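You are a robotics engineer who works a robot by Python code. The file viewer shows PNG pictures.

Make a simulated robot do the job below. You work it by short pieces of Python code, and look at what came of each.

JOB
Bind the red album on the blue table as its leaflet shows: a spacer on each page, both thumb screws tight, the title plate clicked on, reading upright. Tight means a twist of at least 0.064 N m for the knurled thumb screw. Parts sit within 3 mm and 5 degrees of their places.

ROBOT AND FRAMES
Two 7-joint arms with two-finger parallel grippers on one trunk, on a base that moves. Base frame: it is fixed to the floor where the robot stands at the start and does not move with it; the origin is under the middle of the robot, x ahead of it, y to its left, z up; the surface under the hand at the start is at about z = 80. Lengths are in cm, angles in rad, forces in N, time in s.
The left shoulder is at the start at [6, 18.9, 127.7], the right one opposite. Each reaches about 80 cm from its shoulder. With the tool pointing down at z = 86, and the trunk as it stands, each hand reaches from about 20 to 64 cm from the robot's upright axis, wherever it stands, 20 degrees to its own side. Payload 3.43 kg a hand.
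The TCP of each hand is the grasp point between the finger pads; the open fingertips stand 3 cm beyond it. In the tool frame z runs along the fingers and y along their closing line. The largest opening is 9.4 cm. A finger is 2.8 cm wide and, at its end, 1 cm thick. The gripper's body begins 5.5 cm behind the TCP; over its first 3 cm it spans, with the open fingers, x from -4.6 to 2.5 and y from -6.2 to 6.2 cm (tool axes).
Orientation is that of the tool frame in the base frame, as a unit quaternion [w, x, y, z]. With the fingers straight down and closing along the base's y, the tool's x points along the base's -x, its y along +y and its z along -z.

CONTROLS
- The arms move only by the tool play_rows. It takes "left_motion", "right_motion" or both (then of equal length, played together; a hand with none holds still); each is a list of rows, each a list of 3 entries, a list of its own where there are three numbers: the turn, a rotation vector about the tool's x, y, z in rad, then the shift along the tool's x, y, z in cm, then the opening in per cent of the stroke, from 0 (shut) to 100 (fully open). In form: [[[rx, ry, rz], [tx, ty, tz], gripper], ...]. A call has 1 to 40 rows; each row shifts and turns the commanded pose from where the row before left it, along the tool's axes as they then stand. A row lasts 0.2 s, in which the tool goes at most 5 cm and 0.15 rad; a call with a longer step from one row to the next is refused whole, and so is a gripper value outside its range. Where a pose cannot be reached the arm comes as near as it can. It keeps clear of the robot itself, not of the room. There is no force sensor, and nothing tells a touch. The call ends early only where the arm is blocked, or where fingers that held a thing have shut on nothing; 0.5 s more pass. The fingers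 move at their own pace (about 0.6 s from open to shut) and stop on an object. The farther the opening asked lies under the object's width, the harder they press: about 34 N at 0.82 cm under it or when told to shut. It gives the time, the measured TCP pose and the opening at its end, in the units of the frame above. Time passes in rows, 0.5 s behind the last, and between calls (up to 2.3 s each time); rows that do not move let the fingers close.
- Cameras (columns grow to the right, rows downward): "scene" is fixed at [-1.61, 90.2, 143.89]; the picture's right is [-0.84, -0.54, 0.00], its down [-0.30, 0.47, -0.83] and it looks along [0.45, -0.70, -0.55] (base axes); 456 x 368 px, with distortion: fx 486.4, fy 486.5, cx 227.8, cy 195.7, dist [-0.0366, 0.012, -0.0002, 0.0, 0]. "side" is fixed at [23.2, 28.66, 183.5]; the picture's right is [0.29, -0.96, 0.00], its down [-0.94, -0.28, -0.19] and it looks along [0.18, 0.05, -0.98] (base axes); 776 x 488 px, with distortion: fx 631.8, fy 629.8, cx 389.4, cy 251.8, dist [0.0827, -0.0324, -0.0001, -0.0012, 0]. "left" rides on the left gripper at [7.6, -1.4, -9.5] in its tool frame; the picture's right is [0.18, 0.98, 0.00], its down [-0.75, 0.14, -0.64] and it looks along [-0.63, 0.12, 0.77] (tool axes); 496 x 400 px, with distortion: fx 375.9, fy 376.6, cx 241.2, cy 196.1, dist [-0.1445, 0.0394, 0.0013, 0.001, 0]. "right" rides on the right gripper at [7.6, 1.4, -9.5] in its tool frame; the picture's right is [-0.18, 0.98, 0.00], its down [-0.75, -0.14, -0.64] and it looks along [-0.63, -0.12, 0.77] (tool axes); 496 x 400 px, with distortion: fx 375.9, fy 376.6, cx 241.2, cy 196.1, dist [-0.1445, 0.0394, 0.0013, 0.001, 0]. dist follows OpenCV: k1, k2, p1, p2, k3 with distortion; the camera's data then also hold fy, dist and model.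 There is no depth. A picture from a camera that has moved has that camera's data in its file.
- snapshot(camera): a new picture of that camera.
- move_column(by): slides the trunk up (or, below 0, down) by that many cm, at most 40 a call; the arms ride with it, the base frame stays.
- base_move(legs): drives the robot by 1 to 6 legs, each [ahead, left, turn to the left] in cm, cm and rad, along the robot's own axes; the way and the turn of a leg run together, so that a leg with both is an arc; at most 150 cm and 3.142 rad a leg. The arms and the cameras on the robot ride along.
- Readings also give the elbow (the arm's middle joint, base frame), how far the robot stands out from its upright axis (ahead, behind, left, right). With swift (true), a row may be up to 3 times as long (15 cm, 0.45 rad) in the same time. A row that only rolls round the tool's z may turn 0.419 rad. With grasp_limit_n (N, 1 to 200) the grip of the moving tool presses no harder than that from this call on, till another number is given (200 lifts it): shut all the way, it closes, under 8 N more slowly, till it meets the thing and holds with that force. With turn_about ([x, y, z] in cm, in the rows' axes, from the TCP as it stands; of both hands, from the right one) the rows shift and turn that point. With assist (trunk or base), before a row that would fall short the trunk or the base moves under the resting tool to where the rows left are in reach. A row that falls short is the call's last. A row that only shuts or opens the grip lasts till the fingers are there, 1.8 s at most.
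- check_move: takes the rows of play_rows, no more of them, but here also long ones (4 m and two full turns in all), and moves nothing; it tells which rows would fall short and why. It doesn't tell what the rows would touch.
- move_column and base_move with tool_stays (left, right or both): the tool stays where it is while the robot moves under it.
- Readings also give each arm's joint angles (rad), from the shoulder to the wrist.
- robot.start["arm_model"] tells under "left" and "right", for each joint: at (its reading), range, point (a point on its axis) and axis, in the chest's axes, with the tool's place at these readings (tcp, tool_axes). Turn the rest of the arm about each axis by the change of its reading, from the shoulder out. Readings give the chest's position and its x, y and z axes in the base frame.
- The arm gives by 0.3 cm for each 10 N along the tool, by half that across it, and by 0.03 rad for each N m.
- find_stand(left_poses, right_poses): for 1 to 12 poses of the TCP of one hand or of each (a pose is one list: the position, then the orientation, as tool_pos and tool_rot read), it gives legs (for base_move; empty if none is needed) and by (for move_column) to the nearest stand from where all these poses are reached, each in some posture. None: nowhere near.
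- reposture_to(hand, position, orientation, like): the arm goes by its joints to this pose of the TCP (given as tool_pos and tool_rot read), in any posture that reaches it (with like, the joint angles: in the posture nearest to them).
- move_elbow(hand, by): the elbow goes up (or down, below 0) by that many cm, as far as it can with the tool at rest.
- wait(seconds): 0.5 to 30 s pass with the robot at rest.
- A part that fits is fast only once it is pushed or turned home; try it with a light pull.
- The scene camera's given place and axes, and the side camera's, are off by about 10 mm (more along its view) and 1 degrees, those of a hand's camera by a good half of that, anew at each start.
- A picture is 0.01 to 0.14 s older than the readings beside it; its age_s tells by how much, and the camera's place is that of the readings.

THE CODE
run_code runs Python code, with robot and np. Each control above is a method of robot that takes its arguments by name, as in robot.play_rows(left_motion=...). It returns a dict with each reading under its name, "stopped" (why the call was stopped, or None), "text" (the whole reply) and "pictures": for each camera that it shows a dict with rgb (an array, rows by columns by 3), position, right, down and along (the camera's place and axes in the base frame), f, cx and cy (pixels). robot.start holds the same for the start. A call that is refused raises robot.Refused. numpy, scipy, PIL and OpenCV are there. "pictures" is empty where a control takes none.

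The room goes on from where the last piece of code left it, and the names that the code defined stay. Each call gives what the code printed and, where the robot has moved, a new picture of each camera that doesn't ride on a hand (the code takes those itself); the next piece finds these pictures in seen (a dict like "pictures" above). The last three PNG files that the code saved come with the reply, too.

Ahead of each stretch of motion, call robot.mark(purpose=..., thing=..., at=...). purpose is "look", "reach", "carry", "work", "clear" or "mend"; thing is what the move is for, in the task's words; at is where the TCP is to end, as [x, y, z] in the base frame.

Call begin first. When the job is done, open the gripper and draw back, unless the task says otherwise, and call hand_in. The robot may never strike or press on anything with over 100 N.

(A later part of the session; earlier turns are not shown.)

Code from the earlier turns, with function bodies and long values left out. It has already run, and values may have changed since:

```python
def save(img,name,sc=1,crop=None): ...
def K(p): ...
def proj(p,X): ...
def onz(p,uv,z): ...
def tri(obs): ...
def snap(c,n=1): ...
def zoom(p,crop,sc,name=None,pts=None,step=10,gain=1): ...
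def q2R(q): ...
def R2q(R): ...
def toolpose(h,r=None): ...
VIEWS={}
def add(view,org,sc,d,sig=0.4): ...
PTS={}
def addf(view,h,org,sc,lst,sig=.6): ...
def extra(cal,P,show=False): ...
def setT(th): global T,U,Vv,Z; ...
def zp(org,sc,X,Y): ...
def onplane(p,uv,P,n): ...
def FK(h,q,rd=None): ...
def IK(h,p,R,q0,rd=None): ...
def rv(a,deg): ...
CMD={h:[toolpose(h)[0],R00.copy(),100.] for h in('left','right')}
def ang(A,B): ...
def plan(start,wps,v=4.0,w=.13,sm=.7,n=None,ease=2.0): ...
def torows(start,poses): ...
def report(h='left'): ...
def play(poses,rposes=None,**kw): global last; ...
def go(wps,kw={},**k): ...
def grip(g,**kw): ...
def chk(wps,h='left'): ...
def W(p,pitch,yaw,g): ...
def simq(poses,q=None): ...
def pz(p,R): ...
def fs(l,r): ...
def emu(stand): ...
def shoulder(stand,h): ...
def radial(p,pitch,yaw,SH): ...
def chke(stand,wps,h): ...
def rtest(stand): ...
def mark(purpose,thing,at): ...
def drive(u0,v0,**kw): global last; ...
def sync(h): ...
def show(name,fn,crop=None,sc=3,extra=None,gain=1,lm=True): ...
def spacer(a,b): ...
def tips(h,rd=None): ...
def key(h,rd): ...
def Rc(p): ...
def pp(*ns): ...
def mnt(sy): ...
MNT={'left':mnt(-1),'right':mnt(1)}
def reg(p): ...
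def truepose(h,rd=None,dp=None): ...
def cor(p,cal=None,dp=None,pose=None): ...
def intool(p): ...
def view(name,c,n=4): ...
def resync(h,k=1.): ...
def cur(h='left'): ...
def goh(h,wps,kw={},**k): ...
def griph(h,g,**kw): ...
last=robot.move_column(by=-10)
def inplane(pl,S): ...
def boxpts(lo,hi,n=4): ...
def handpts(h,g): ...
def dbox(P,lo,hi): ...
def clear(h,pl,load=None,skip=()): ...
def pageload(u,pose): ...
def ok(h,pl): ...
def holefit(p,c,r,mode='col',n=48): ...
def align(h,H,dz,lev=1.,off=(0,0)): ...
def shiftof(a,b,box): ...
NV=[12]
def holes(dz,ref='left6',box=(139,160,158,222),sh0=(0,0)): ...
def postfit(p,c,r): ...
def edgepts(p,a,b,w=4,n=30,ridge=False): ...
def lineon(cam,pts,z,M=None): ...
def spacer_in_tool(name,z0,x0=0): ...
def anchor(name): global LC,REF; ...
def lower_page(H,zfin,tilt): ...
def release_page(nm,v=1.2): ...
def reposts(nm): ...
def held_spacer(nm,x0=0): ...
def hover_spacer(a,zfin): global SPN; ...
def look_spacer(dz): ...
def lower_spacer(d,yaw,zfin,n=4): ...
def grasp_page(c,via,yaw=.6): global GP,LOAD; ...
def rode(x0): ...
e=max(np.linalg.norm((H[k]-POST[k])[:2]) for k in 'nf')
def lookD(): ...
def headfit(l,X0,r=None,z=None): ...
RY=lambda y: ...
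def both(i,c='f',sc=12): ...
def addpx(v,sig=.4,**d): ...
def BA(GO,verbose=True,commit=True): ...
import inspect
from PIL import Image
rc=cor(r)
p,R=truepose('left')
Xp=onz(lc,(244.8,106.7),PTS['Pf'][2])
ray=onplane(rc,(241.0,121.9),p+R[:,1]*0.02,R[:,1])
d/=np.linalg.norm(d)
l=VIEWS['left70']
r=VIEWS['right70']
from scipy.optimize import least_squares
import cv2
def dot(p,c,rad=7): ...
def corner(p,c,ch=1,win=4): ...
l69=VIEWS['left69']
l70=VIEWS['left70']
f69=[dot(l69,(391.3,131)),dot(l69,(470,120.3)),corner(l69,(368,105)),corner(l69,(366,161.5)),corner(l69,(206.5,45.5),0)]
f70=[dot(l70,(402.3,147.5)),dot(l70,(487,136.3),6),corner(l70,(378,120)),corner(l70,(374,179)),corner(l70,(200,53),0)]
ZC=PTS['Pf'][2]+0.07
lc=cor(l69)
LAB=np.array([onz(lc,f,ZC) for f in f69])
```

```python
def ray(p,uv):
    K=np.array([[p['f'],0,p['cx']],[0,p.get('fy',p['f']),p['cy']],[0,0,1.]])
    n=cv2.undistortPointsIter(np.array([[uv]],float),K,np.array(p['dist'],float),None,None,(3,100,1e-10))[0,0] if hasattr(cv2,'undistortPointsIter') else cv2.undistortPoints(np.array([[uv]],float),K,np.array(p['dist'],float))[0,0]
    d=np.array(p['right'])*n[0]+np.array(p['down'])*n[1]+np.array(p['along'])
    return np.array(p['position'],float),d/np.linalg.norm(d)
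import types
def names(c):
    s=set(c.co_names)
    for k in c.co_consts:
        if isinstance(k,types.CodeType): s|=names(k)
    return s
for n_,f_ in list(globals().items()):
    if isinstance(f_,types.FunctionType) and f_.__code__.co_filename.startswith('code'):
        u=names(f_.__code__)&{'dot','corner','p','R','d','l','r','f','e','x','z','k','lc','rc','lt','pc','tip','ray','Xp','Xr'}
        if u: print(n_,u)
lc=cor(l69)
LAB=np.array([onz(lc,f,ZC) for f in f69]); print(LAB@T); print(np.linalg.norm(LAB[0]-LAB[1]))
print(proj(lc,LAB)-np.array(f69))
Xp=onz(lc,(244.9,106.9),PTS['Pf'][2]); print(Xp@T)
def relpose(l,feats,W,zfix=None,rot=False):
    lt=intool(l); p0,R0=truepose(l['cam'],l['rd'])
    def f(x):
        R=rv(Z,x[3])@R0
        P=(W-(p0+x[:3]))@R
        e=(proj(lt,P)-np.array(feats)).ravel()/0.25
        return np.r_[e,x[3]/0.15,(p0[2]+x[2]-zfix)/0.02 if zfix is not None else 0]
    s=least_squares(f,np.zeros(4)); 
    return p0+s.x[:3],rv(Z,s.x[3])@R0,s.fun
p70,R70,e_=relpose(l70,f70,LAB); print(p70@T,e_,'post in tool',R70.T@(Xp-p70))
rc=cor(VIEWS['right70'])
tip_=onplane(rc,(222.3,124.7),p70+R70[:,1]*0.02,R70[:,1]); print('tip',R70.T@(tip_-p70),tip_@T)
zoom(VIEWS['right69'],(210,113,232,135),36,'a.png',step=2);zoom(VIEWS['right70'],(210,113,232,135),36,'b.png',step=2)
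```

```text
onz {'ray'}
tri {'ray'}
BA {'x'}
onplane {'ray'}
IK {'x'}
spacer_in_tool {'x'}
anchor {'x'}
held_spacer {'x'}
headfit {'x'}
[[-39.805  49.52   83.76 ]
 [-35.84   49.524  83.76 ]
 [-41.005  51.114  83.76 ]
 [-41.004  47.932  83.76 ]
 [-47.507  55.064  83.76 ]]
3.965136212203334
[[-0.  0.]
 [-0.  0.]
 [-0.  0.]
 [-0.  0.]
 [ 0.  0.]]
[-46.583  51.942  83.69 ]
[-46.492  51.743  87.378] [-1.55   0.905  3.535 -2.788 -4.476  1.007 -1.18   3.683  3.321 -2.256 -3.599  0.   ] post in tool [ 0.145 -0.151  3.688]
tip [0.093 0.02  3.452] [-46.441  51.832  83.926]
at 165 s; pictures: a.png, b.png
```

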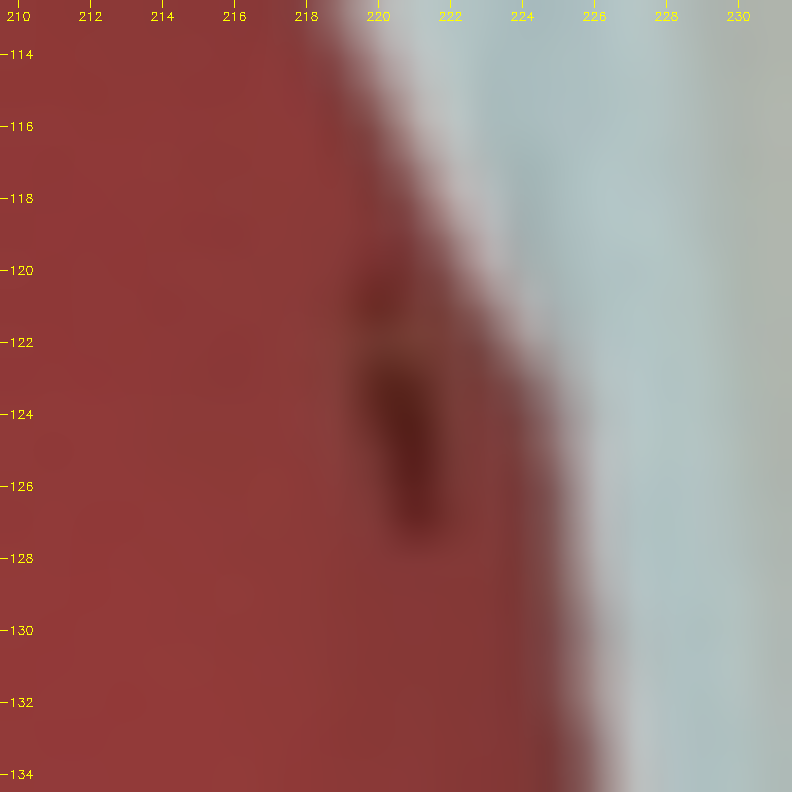

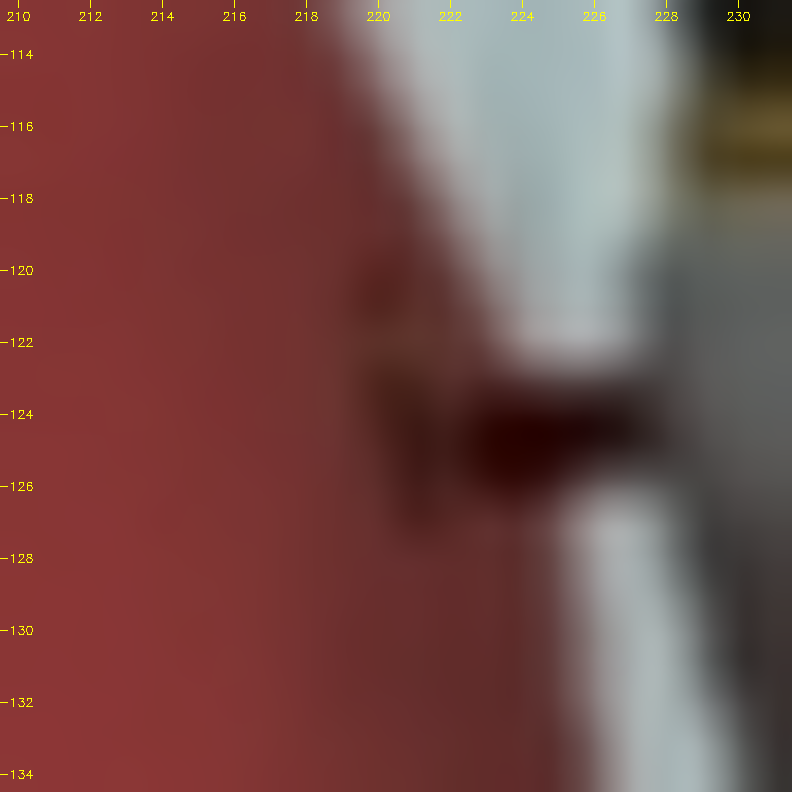

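```python
print(np.array(f69),np.array(f70))
a_,b_,e_=relpose(l69,f69,LAB); print(a_@T,e_)
for idx in ([0,1],[0,1,2,3],[0,1,4],[0],[4]):
    p70,R70,e_=relpose(l70,[f70[i] for i in idx],LAB[idx],zfix=89.284-1.76); print(idx,p70@T,e_,'post in tool',R70.T@(Xp-p70))
zoom(l69,(195,35,220,60),30,'a.png',step=2,pts=np.array([f69[4]]));zoom(l70,(190,40,215,65),30,'b.png',step=2,pts=np.array([f70[4]]))
```

```text
[[391.132 131.098]
 [469.88  120.217]
 [367.578 105.142]
 [365.897 161.027]
 [209.768  44.234]] [[402.004 147.545]
 [486.698 136.273]
 [377.478 119.816]
 [373.709 178.723]
 [199.522  54.504]]
[-46.653  52.037  89.284] [ 0. -0.  0. -0.  0. -0. -0.  0.  0.  0. -0.  0.]
[0, 1] [-46.589  51.779  87.528] [-0.337  0.155  0.364 -0.096  0.149  0.181] post in tool [ 0.146 -0.046  3.838]
[0, 1, 2, 3] [-46.594  51.773  87.532] [-0.153 -0.179  0.43  -0.217 -0.204 -0.139 -0.017  0.716  0.406  0.402] post in tool [ 0.153 -0.043  3.843]
[0, 1, 4] [-46.482  51.776  87.427] [-4.311  1.229 -0.347 -2.197  3.663 -0.565 -3.437 -4.827] post in tool [ 0.111 -0.149  3.738]
[0] [-46.591  51.777  87.524] [-0.  0.  0.  0.] post in tool [ 0.147 -0.045  3.835]
[4] [-46.403  51.816  87.524] [ 0. -0.  0.  0.] post in tool [ 0.047 -0.208  3.835]
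at 165 s; pictures: a.png, b.png
```

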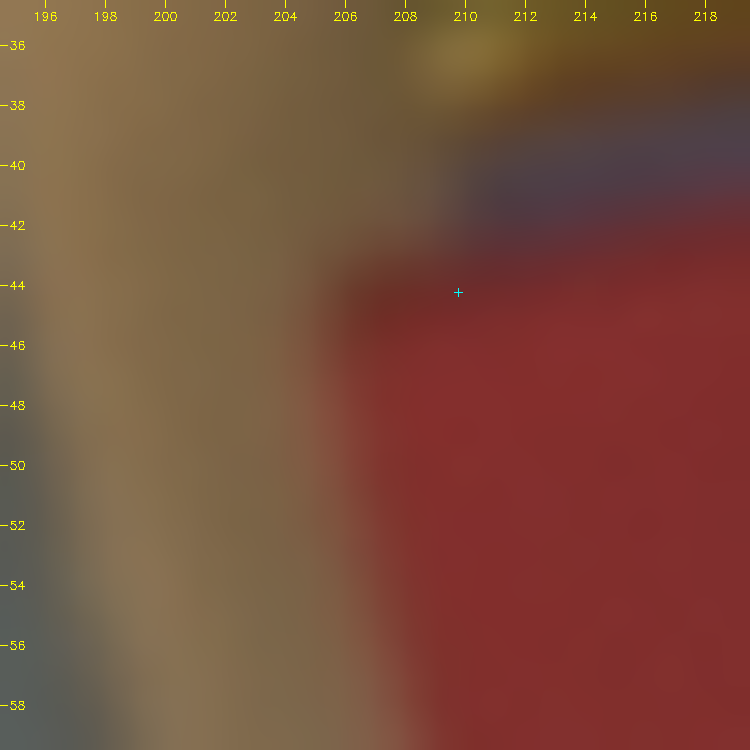

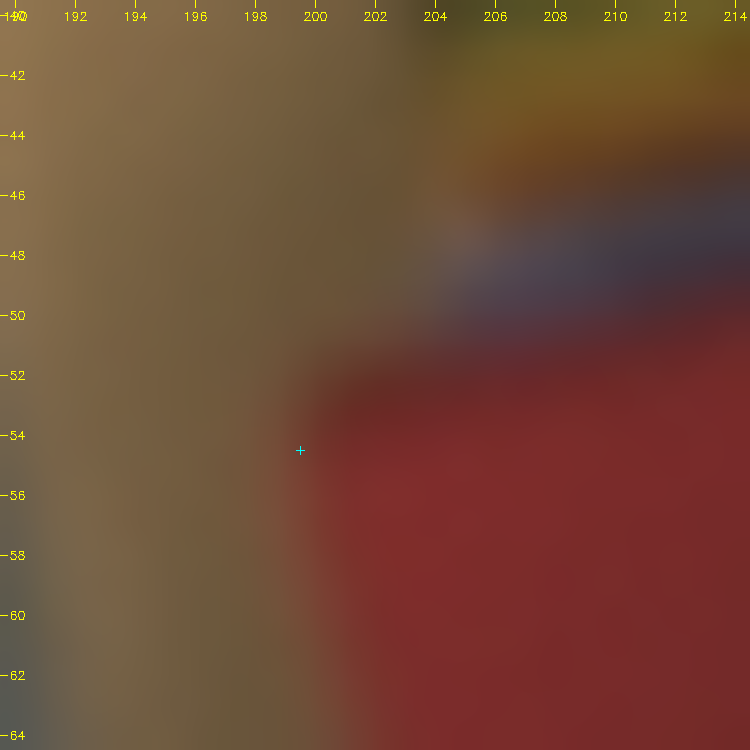

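```python
mark('carry','far thumb screw',(-46.57,51.59,87.15))
go([((-46.57,51.59,87.45),RY(160),0),((-46.57,51.59,87.15),RY(160),0)],v=0.15)
def look(i):
    view('left%d'%i,'left'); view('right%d'%i,'right')
    return VIEWS['left%d'%i],VIEWS['right%d'%i]
l_,r_=look(71); NV[0]=72
fs=[dot(l_,(405,150)),dot(l_,(490,139),5)]
print(fs)
pp_,RR_,e_=relpose(l_,fs[:1],LAB[:1],zfix=(np.array(last['left_tool_pos']))[2]); print(pp_@T,'post in tool',RR_.T@(Xp-pp_))
zoom(r_,(205,105,245,140),22,'a.png',step=2)
zoom(l_,(200,85,290,185),9,'b.png')
```

```text
left t 166.4 uvz [-46.697  51.591  87.22 ] err [-0.127  0.001  0.07 ] rot err deg [ 0.109 -0.036 -0.037] grip 1.53 
   q [0.307, 0.749, 0.6, 1.272, -0.002, 0.518, 2.775] chest [-11.27, 27.36, 117.84] stopped None
  cam-derived err left [-0.11   0.222 -0.023] [ 0.068 -0.064  0.078]
  cam-derived err right [0.064 0.053 0.118] [ 0.013 -0.062 -0.11 ]
[array([407.328, 149.99 ]), array([493.061, 138.61 ])]
[-46.725  51.738  87.22 ] post in tool [0.234 0.063 3.531]
at 166 s; pictures: scene, side, a.png, b.png
```

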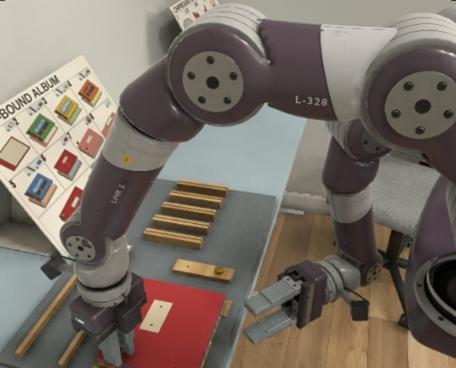

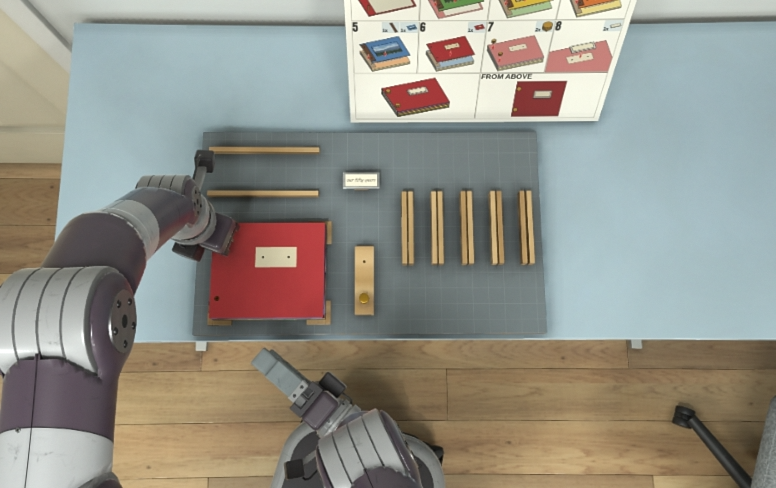

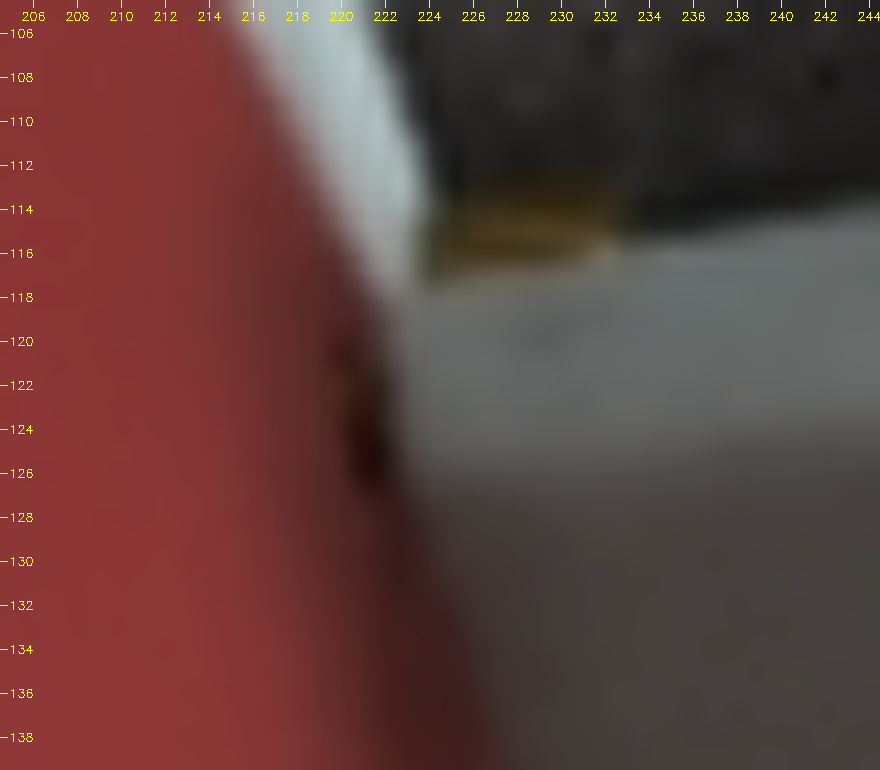

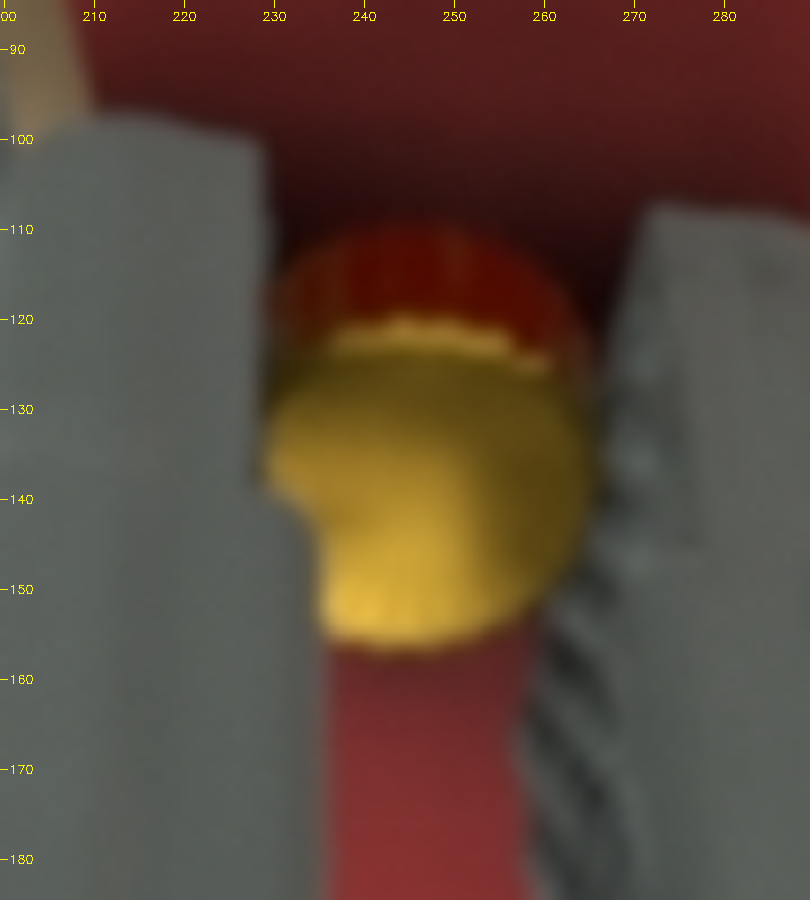

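```python
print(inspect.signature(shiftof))
def reg(a,b,box):
    x0,y0,x1,y1=box
    A=a['rgb'].astype(np.float32).mean(2);B=b['rgb'].astype(np.float32).mean(2)
    m=cv2.matchTemplate(B,A[y0:y1,x0:x1],cv2.TM_CCOEFF_NORMED)
    mm=m[max(0,y0-25):y0+25,max(0,x0-25):x0+25]; j,i=np.unravel_index(mm.argmax(),mm.shape); j+=max(0,y0-25); i+=max(0,x0-25)
    W=np.array([[1,0,i],[0,1,j]],np.float32)
    cc,W=cv2.findTransformECC(A[y0:y1,x0:x1].copy(),B,W,cv2.MOTION_TRANSLATION,(3,100,1e-6),None,1)
    return W[0,2]-x0,W[1,2]-y0,cc
print(reg(VIEWS['right69'],VIEWS['right70'],(330,45,400,100)),reg(VIEWS['right69'],VIEWS['right71'],(330,45,400,100)))
print(reg(VIEWS['right70'],VIEWS['right71'],(235,85,285,150)))
OFF=np.array([0.22,0.02,0])
AX=cur('left')+ (RY(160)@OFF)@T
print(AX)
def turn(y0,y1,z0,z1,off,g=0,step=8.0,**kw):
    n=int(np.ceil(abs(y1-y0)/step)); P=[]
    for i in range(1,n+1):
        y=y0+(y1-y0)*i/n; Rr=RY(y)
        P.append((T@np.array([AX[0],AX[1],z0+(z1-z0)*i/n])-Rr@off,Rr,g))
    return P
pl=plan(CMD['left'],[((-46.57,51.59,87.1),RY(150),0)]); print(pl[0],len(pl))
```

```text
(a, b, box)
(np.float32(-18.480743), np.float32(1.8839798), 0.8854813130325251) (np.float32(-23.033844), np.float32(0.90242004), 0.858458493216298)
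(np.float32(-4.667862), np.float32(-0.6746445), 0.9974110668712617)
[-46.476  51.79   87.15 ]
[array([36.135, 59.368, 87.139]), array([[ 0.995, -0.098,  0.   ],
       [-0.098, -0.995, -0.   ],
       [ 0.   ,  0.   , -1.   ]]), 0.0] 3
at 166 s; pictures: none, as the robot has not moved
```

```python
mark('work','far thumb screw',(AX[0],AX[1],87.05))
P=turn(160,70,87.15,87.05,OFF)
play([list(q) for q in P])
l_,r_=look(72); NV[0]=73
zoom(r_,(205,95,265,150),15,'a.png',step=5)
zoom(l_,(200,85,290,185),9,'b.png')
```

```text
left t 169.2 uvz [-46.907  52.008  87.22 ] err [-0.231  0.124  0.17 ] rot err deg [ 0.154 -0.051 -0.248] grip 1.53 
   q [0.312, 0.759, 0.592, 1.262, 0.005, 0.525, 1.187] chest [-11.27, 27.33, 117.85] stopped None
Traceback (most recent call last):
  File "code107", line 5, in <module>
    l_,r_=look(72); NV[0]=73
          ~~~~^^^^
  File "code105", line 5, in look
    view('left%d'%i,'left'); view('right%d'%i,'right')
    ~~~~^^^^^^^^^^^^^^^^^^^
  File "code21", line 26, in view
    t2,R2=reg(p);p['cmd']=list(CMD[c]);print('  cam-derived err',c,(t2-CMD[c][0])@T,np.degrees(Rot.from_matrix(R2@CMD[c][1].T).as_rotvec()@T))
          ~~~^^^
TypeError: reg() missing 2 required positional arguments: 'b' and 'box'
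at 169 s; pictures: scene, side
```

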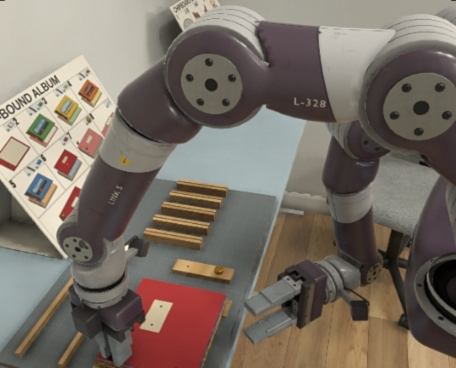

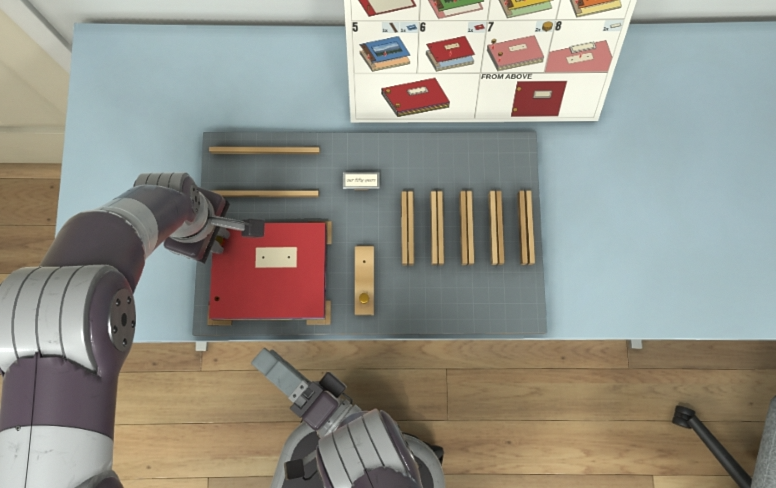

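```python
imreg=reg
for n_,f_ in list(globals().items()):
    if isinstance(f_,types.FunctionType) and f_.__code__.co_filename.startswith('code'):
        if 'reg' in names(f_.__code__): print(n_,names(f_.__code__))
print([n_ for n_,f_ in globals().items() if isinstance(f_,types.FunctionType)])
print(names(cor.__code__),names(intool.__code__),names(truepose.__code__))
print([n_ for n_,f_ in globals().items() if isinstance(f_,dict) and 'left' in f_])
```

```text
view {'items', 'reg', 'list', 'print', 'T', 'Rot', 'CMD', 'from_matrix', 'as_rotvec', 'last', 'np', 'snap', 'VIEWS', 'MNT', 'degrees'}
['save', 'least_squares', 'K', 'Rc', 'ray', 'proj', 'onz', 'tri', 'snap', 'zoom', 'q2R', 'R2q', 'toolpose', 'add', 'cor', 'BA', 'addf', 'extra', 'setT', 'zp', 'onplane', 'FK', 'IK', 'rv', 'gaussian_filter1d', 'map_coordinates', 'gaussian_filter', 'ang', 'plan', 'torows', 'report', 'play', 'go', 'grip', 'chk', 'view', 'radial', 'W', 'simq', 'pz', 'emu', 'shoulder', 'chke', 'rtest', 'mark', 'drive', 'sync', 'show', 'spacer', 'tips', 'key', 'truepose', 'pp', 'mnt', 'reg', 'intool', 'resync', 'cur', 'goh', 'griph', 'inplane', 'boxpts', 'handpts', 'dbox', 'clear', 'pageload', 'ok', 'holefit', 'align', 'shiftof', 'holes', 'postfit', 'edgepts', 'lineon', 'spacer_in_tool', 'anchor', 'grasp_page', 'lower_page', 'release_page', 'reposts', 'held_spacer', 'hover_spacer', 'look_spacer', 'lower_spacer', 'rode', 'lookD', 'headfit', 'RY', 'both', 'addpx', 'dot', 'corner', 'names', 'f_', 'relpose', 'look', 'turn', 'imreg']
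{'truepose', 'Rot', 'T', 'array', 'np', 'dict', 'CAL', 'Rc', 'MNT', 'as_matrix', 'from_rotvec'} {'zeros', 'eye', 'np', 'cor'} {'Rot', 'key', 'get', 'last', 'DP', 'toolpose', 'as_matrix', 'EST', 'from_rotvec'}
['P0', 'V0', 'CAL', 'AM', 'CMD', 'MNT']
at 169 s; pictures: none, as the robot has not moved
```

```python
print(MNT['left'], Rc(l69))
def reg(p):
    tm,Rm=MNT[p['cam']]
    Rw=np.array([p['right'],p['down'],p['along']],float).T
    R2=Rw@Rm.T
    return np.array(p['position'])-R2@tm,R2
t2,R2=reg(l70); print((t2-l70['cmd'][0])@T, 'expected [-0.163  0.182  0.03 ]')
l_,r_=look(72); NV[0]=73
zoom(r_,(205,95,265,150),15,'a.png',step=5)
zoom(l_,(200,85,290,185),9,'b.png')
```

```text
(array([ 7.6, -1.4, -9.5]), array([[ 0.183, -0.753, -0.633],
       [ 0.983,  0.14 ,  0.118],
       [ 0.   , -0.643,  0.766]])) [[ 0.119 -0.762 -0.637]
 [-0.993 -0.093 -0.074]
 [-0.003  0.641 -0.768]]
[-0.159  0.187  0.025] expected [-0.163  0.182  0.03 ]
  cam-derived err left [-0.055  0.33   0.152] [-0.022 -0.278 -0.339]
  cam-derived err right [0.068 0.044 0.112] [ 0.022 -0.051 -0.118]
at 169 s; pictures: a.png, b.png
```

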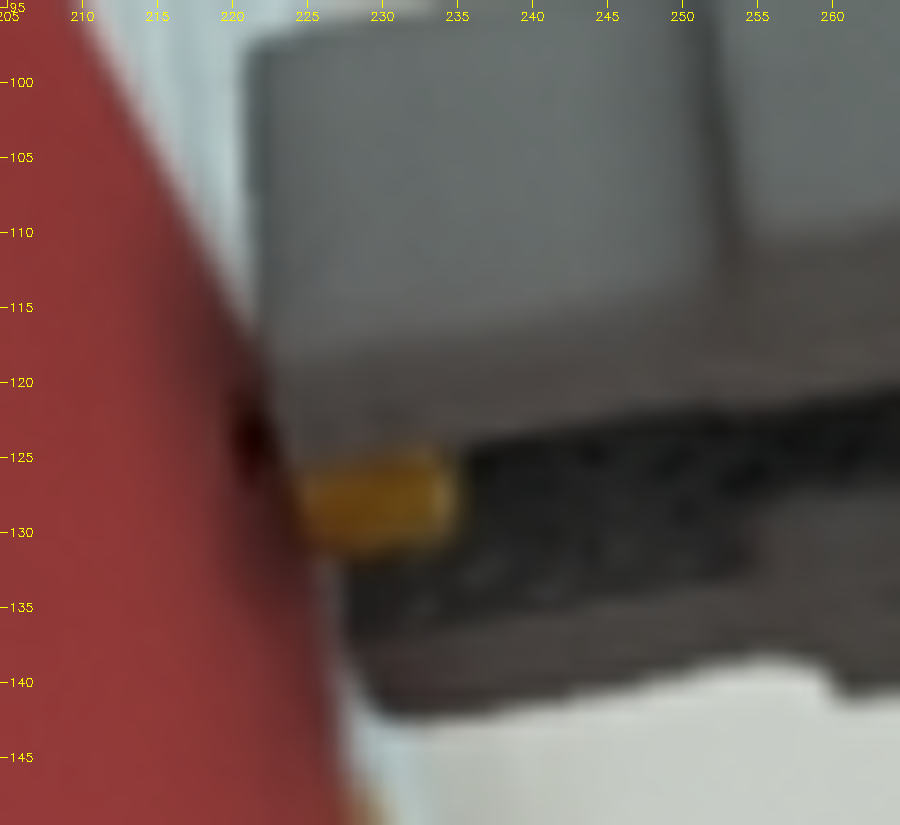

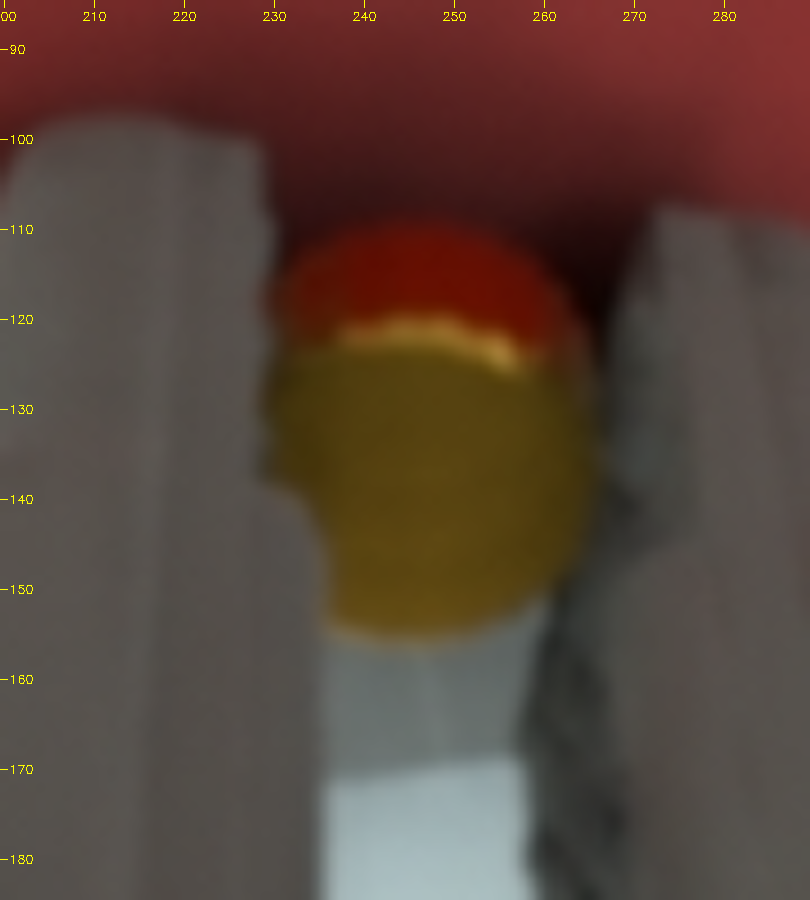

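```python
mark('work','far thumb screw',(AX[0],AX[1],87.0))
P=turn(70,-160,87.05,87.0,OFF,step=8.4)
play([list(q) for q in P])
l_,r_=look(73); NV[0]=74
zoom(r_,(205,95,265,150),15,'a.png',step=5)
zoom(l_,(200,85,290,185),9,'b.png')
Image.fromarray(l_['rgb'].astype(np.uint8)).resize((992,800),Image.BICUBIC).save('c.png')
```

```text
left t 175.1 uvz [-46.512  51.724  87.07 ] err [-0.092  0.147  0.07 ] rot err deg [ 0.226  0.121 -0.237] grip 1.51 
   q [0.305, 0.754, 0.59, 1.281, -0.005, 0.51, -2.812] chest [-11.3, 27.31, 117.8] stopped None
  cam-derived err left [-0.245  0.234  0.146] [ 0.377  0.142 -0.282]
  cam-derived err right [0.077 0.041 0.112] [ 0.019 -0.044 -0.112]
at 175 s; pictures: scene, side, a.png, b.png, c.png
```

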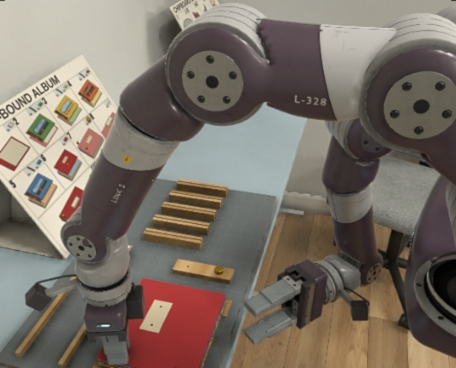

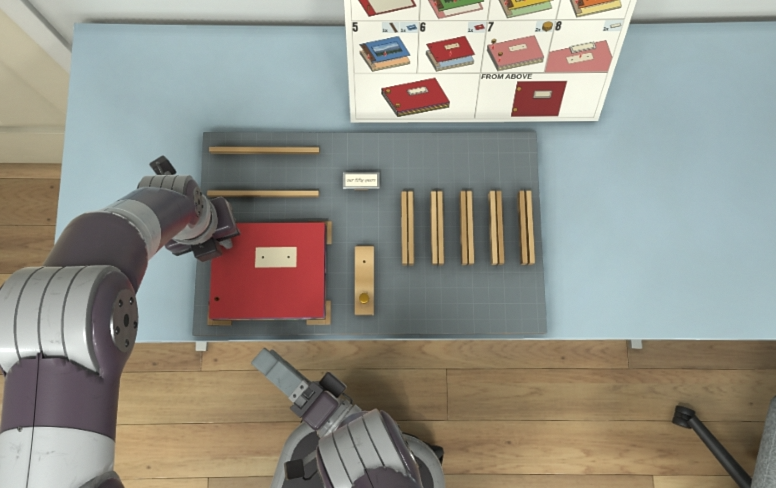

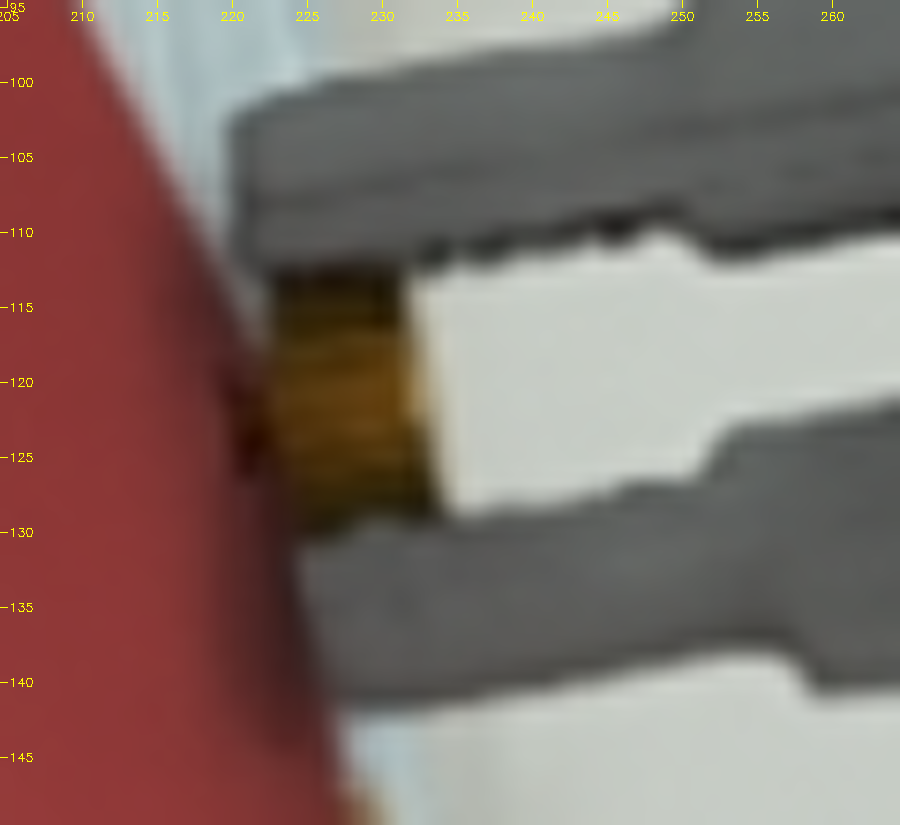

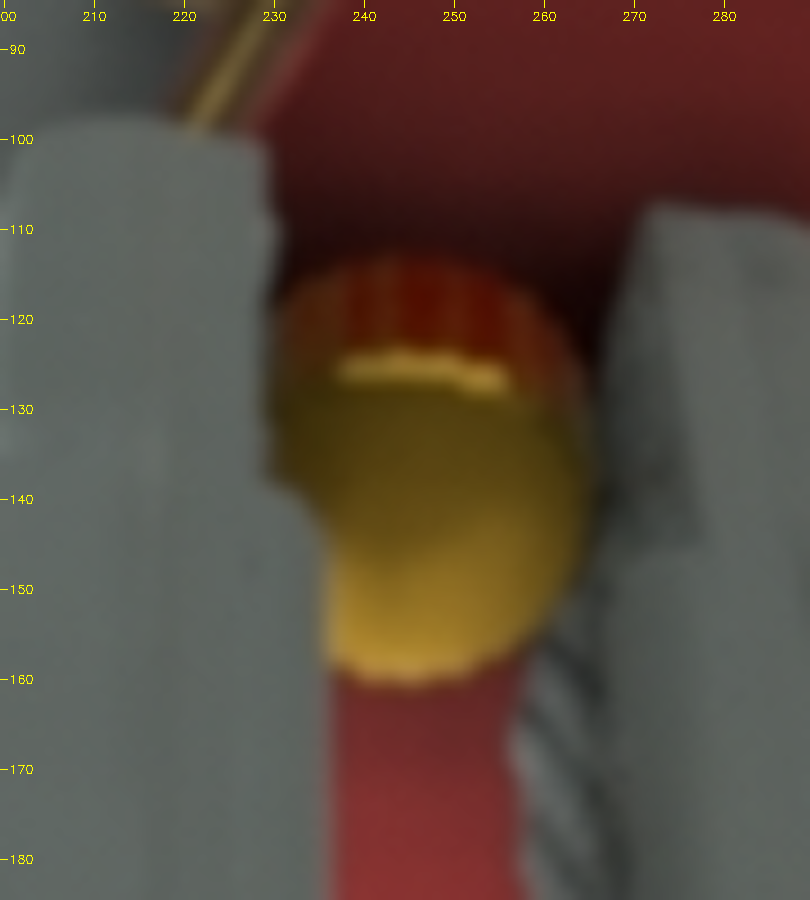

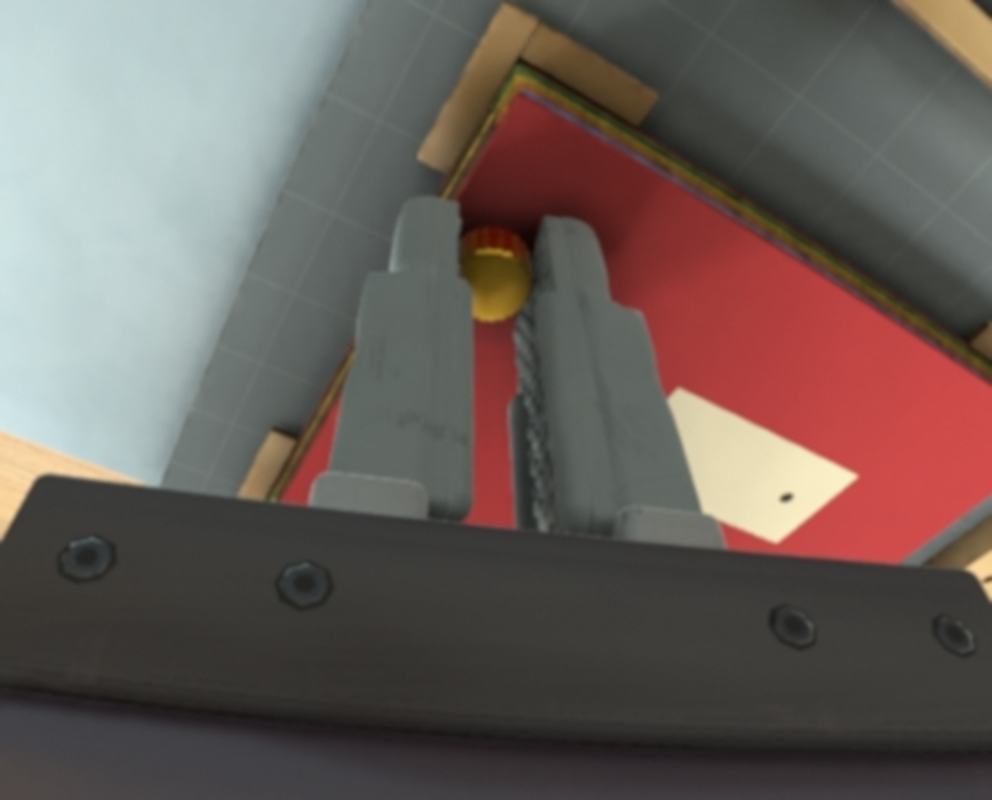

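```python
mark('work','far thumb screw',cur('left'))
grip(28)
l_,r_=look(74); NV[0]=75
zoom(r_,(205,95,265,150),15,'a.png',step=5)
zoom(l_,(200,85,290,185),9,'b.png')
print(headfit(l_,Xp+[0,0,1.27]))
```

```text
left t 175.9 uvz [-46.641  51.71   87.14 ] err [-0.221  0.134  0.14 ] rot err deg [0.115 0.003 0.234] grip 2.59 
   q [0.307, 0.754, 0.59, 1.281, -0.003, 0.511, -2.806] chest [-11.33, 27.36, 117.8] stopped None
  cam-derived err left [-0.221  0.181  0.199] [0.151 0.062 0.107]
  cam-derived err right [0.055 0.045 0.112] [ 0.017 -0.039 -0.098]
code44:12: RuntimeWarning: invalid value encountered in divide
  j=g.argmax();ww=np.clip(g-.5*g[j],0,None)*(abs(tt-tt[j])<2.5);out.append(c+nn*(ww@tt)/ww.sum())
Traceback (most recent call last):
  File "code111", line 7, in <module>
    print(headfit(l_,Xp+[0,0,1.27]))
          ~~~~~~~^^^^^^^^^^^^^^^^^^
  File "code93", line 9, in headfit
    s_=least_squares(lambda x:np.append(np.linalg.norm(Q[:,:2]-x[:2],axis=1)-x[2],(x[2]-rr)*(10 if r else 0)),[X[0],X[1],rr],loss='soft_l1',f_scale=.01);X[:2]=s_.x[:2]
ValueError: Residuals are not finite in the initial point.
at 176 s; pictures: scene, side, a.png, b.png
```

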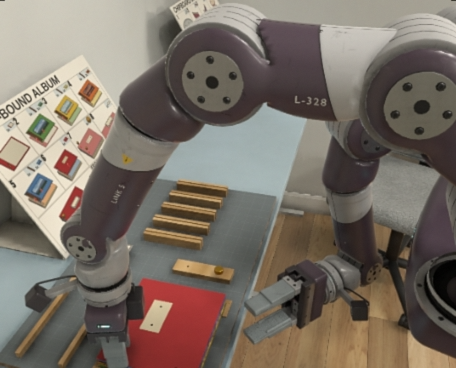

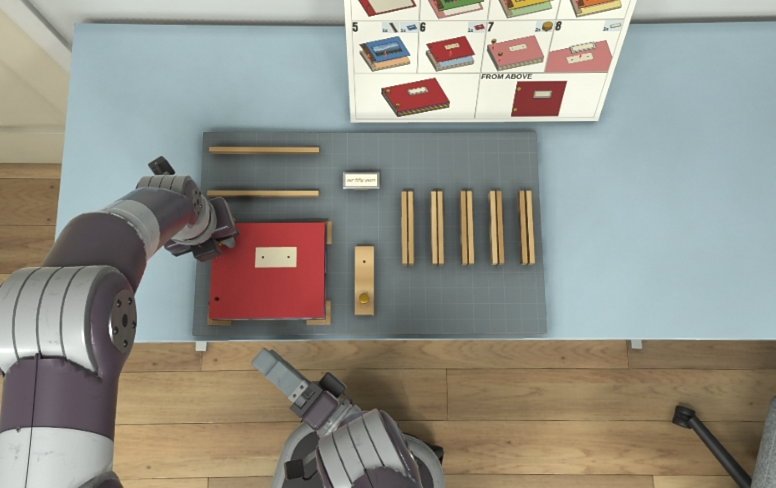

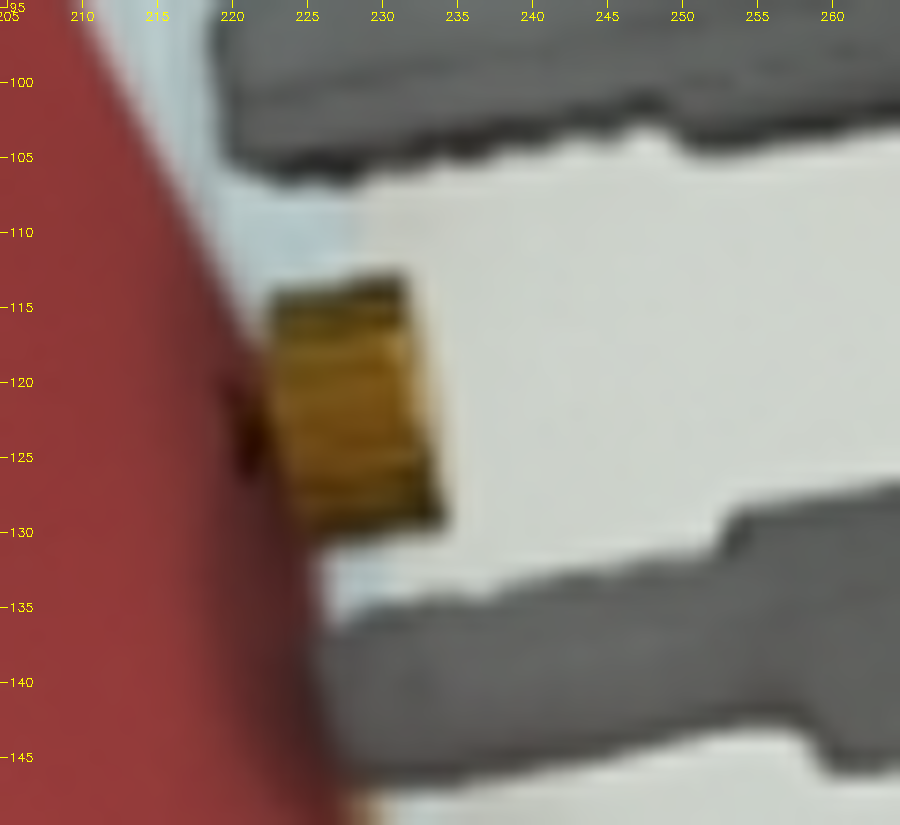

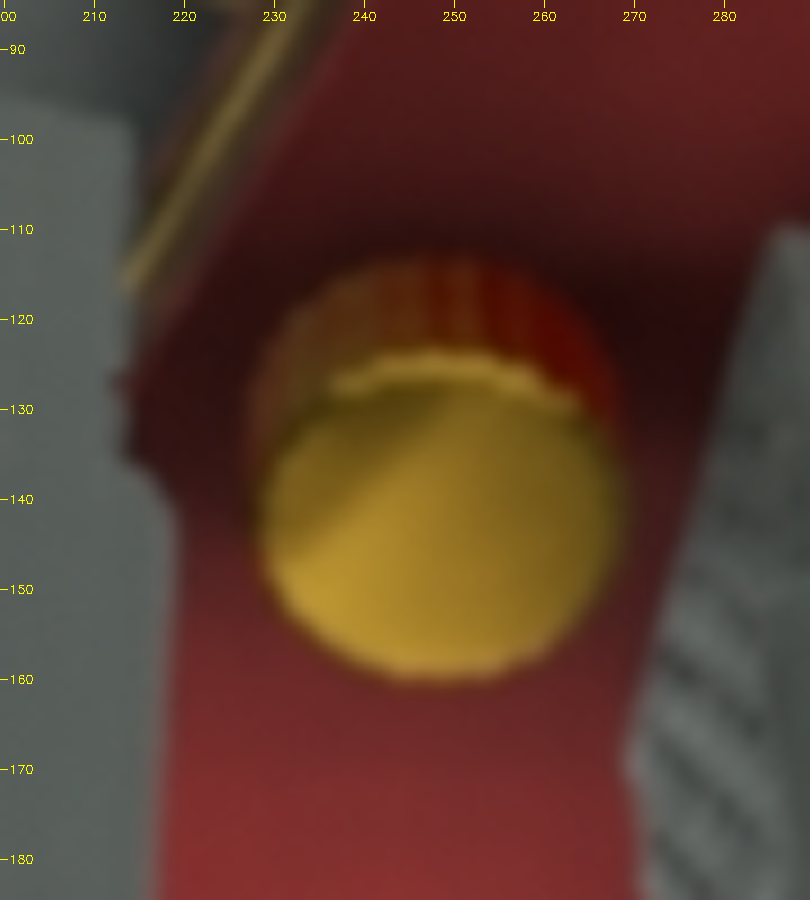

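```python
lt=intool(l_)
for z_ in (2.1,2.15,2.2): print(onz(lt,(248.3,142.5),z_))
rc=cor(r_)
Hh=onplane(rc,(233.2,121.2),Xp,T@np.array([-0.364,0.928,0])); print('head top',Hh@T, 'cover at hole',onplane(rc,(220.5,123.6),Xp,T@np.array([-0.364,0.928,0]))@T)
print('head bottom',onplane(rc,(223.8,122.5),Xp,T@np.array([-0.364,0.928,0]))@T)
print('finger tips',onplane(rc,(222.3,121.5),Xp,T@np.array([-0.364,0.928,0]))@T)
print(cur('left'), (RY(-160)@onz(lt,(248.3,142.5),2.15))@T)
```

```text
[0.226 0.114 2.1  ]
[0.195 0.122 2.15 ]
[0.164 0.129 2.2  ]
head top [-46.64   51.919  84.928] cover at hole [-46.624  51.925  83.72 ]
head bottom [-46.668  51.908  84.042]
finger tips [-46.775  51.866  83.92 ]
[-46.42   51.576  87.   ] [ 0.048  0.225 -2.15 ]
at 176 s; pictures: none, as the robot has not moved
```

```python
def rollP(c0,y0,c1,y1,g,fast=23.0):
    """shift (if any) in the first rows while rolling slowly, then pure rolls"""
    P=[]; s=np.sign(y1-y0); y=y0; c0=np.array(c0,float); c1=np.array(c1,float)
    if np.linalg.norm(c1-c0)>1e-6:
        for i in (1,2):
            y+=s*8.0; P.append([T@(c0+(c1-c0)*i/2),RY(y),g])
    n=int(np.ceil(abs(y1-y)/fast))
    for i in range(1,n+1): P.append([T@c1,RY(y+(y1-y)*i/n),g])
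    return P
C1=np.array([-46.38,51.77,87.35])
P=rollP(cur('left'),-160,C1,70,28)
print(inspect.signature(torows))
mark('work','far thumb screw',C1)
play(P)
l_,r_=look(75); NV[0]=76
zoom(r_,(205,95,265,150),15,'a.png',step=5)
zoom(l_,(200,85,290,185),9,'b.png')
```

```text
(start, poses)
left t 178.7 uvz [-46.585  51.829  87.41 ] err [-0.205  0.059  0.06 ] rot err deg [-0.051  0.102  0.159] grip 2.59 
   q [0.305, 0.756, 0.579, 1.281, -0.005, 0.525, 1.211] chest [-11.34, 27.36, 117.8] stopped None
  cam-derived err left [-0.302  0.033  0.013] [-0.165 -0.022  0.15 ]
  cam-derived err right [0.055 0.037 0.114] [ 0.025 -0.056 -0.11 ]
at 179 s; pictures: scene, side, a.png, b.png
```

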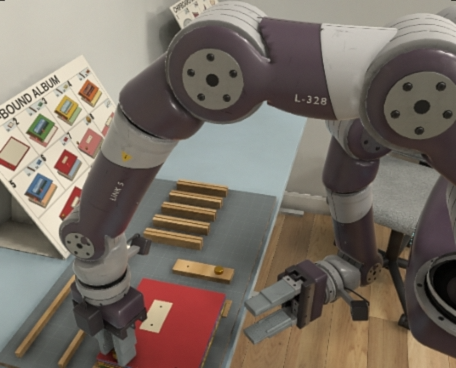

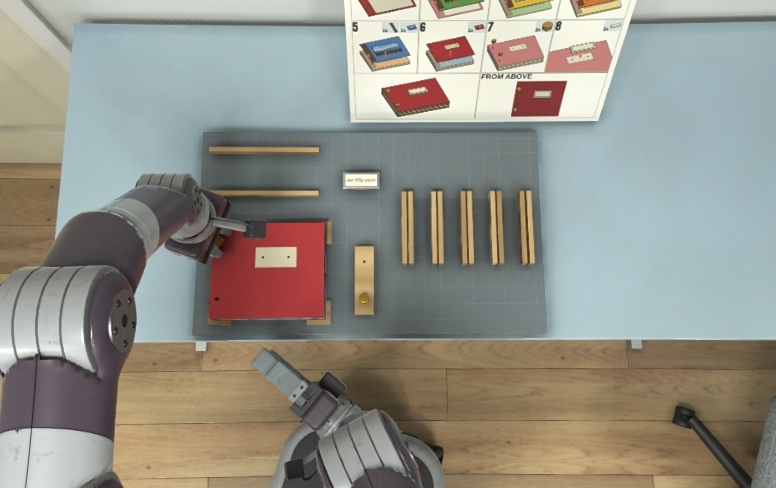

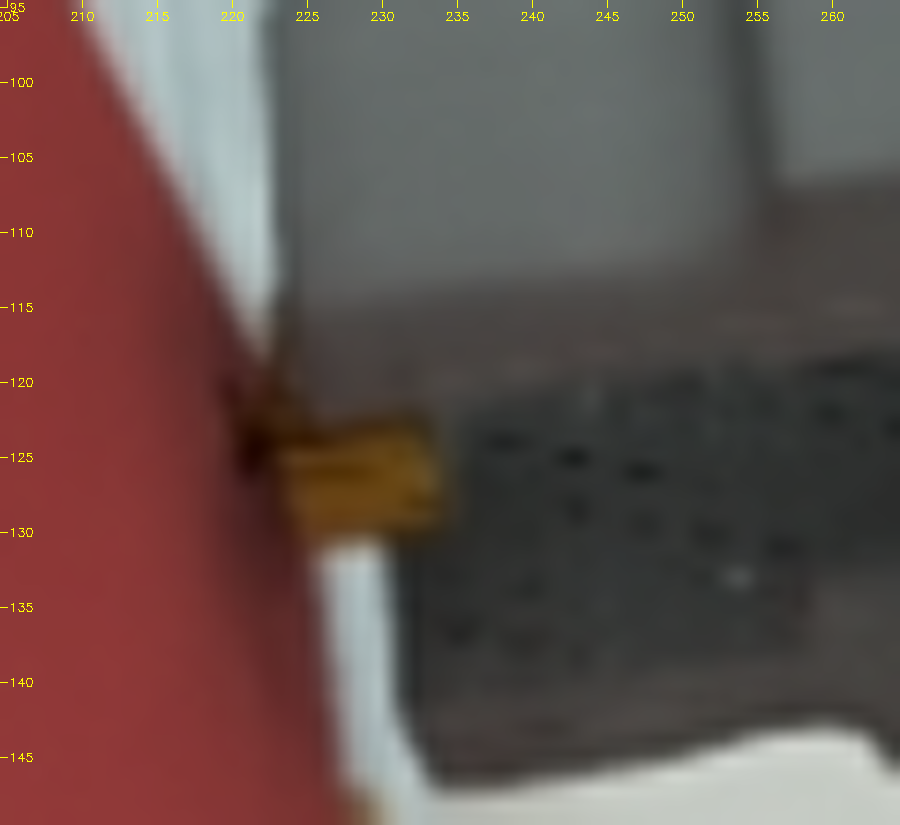

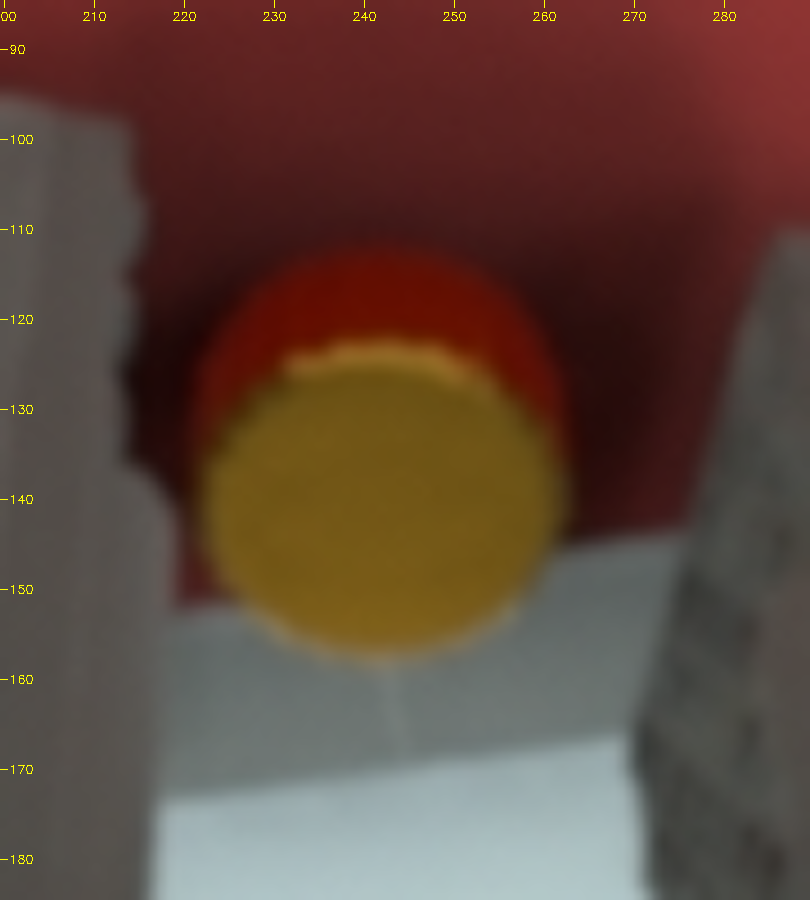

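```python
print(onz(intool(l_),(242.0,140.7),2.35))
play(rollP(cur('left'),70,cur('left'),165,28))
l_,r_=look(76); NV[0]=77
zoom(r_,(205,95,265,150),15,'a.png',step=5)
zoom(l_,(200,85,290,185),9,'b.png')
```

```text
[ 0.11  -0.102  2.35 ]
left t 180.2 uvz [-46.589  51.778  87.44 ] err [-0.209  0.008  0.09 ] rot err deg [-0.031 -0.11   0.119] grip 2.59 
   q [0.307, 0.752, 0.581, 1.286, 0.002, 0.522, 2.862] chest [-11.21, 27.42, 117.79] stopped None
  cam-derived err left [-0.306  0.181 -0.015] [-0.048 -0.118  0.27 ]
  cam-derived err right [0.051 0.058 0.111] [ 0.016 -0.056 -0.107]
at 180 s; pictures: scene, side, a.png, b.png
```

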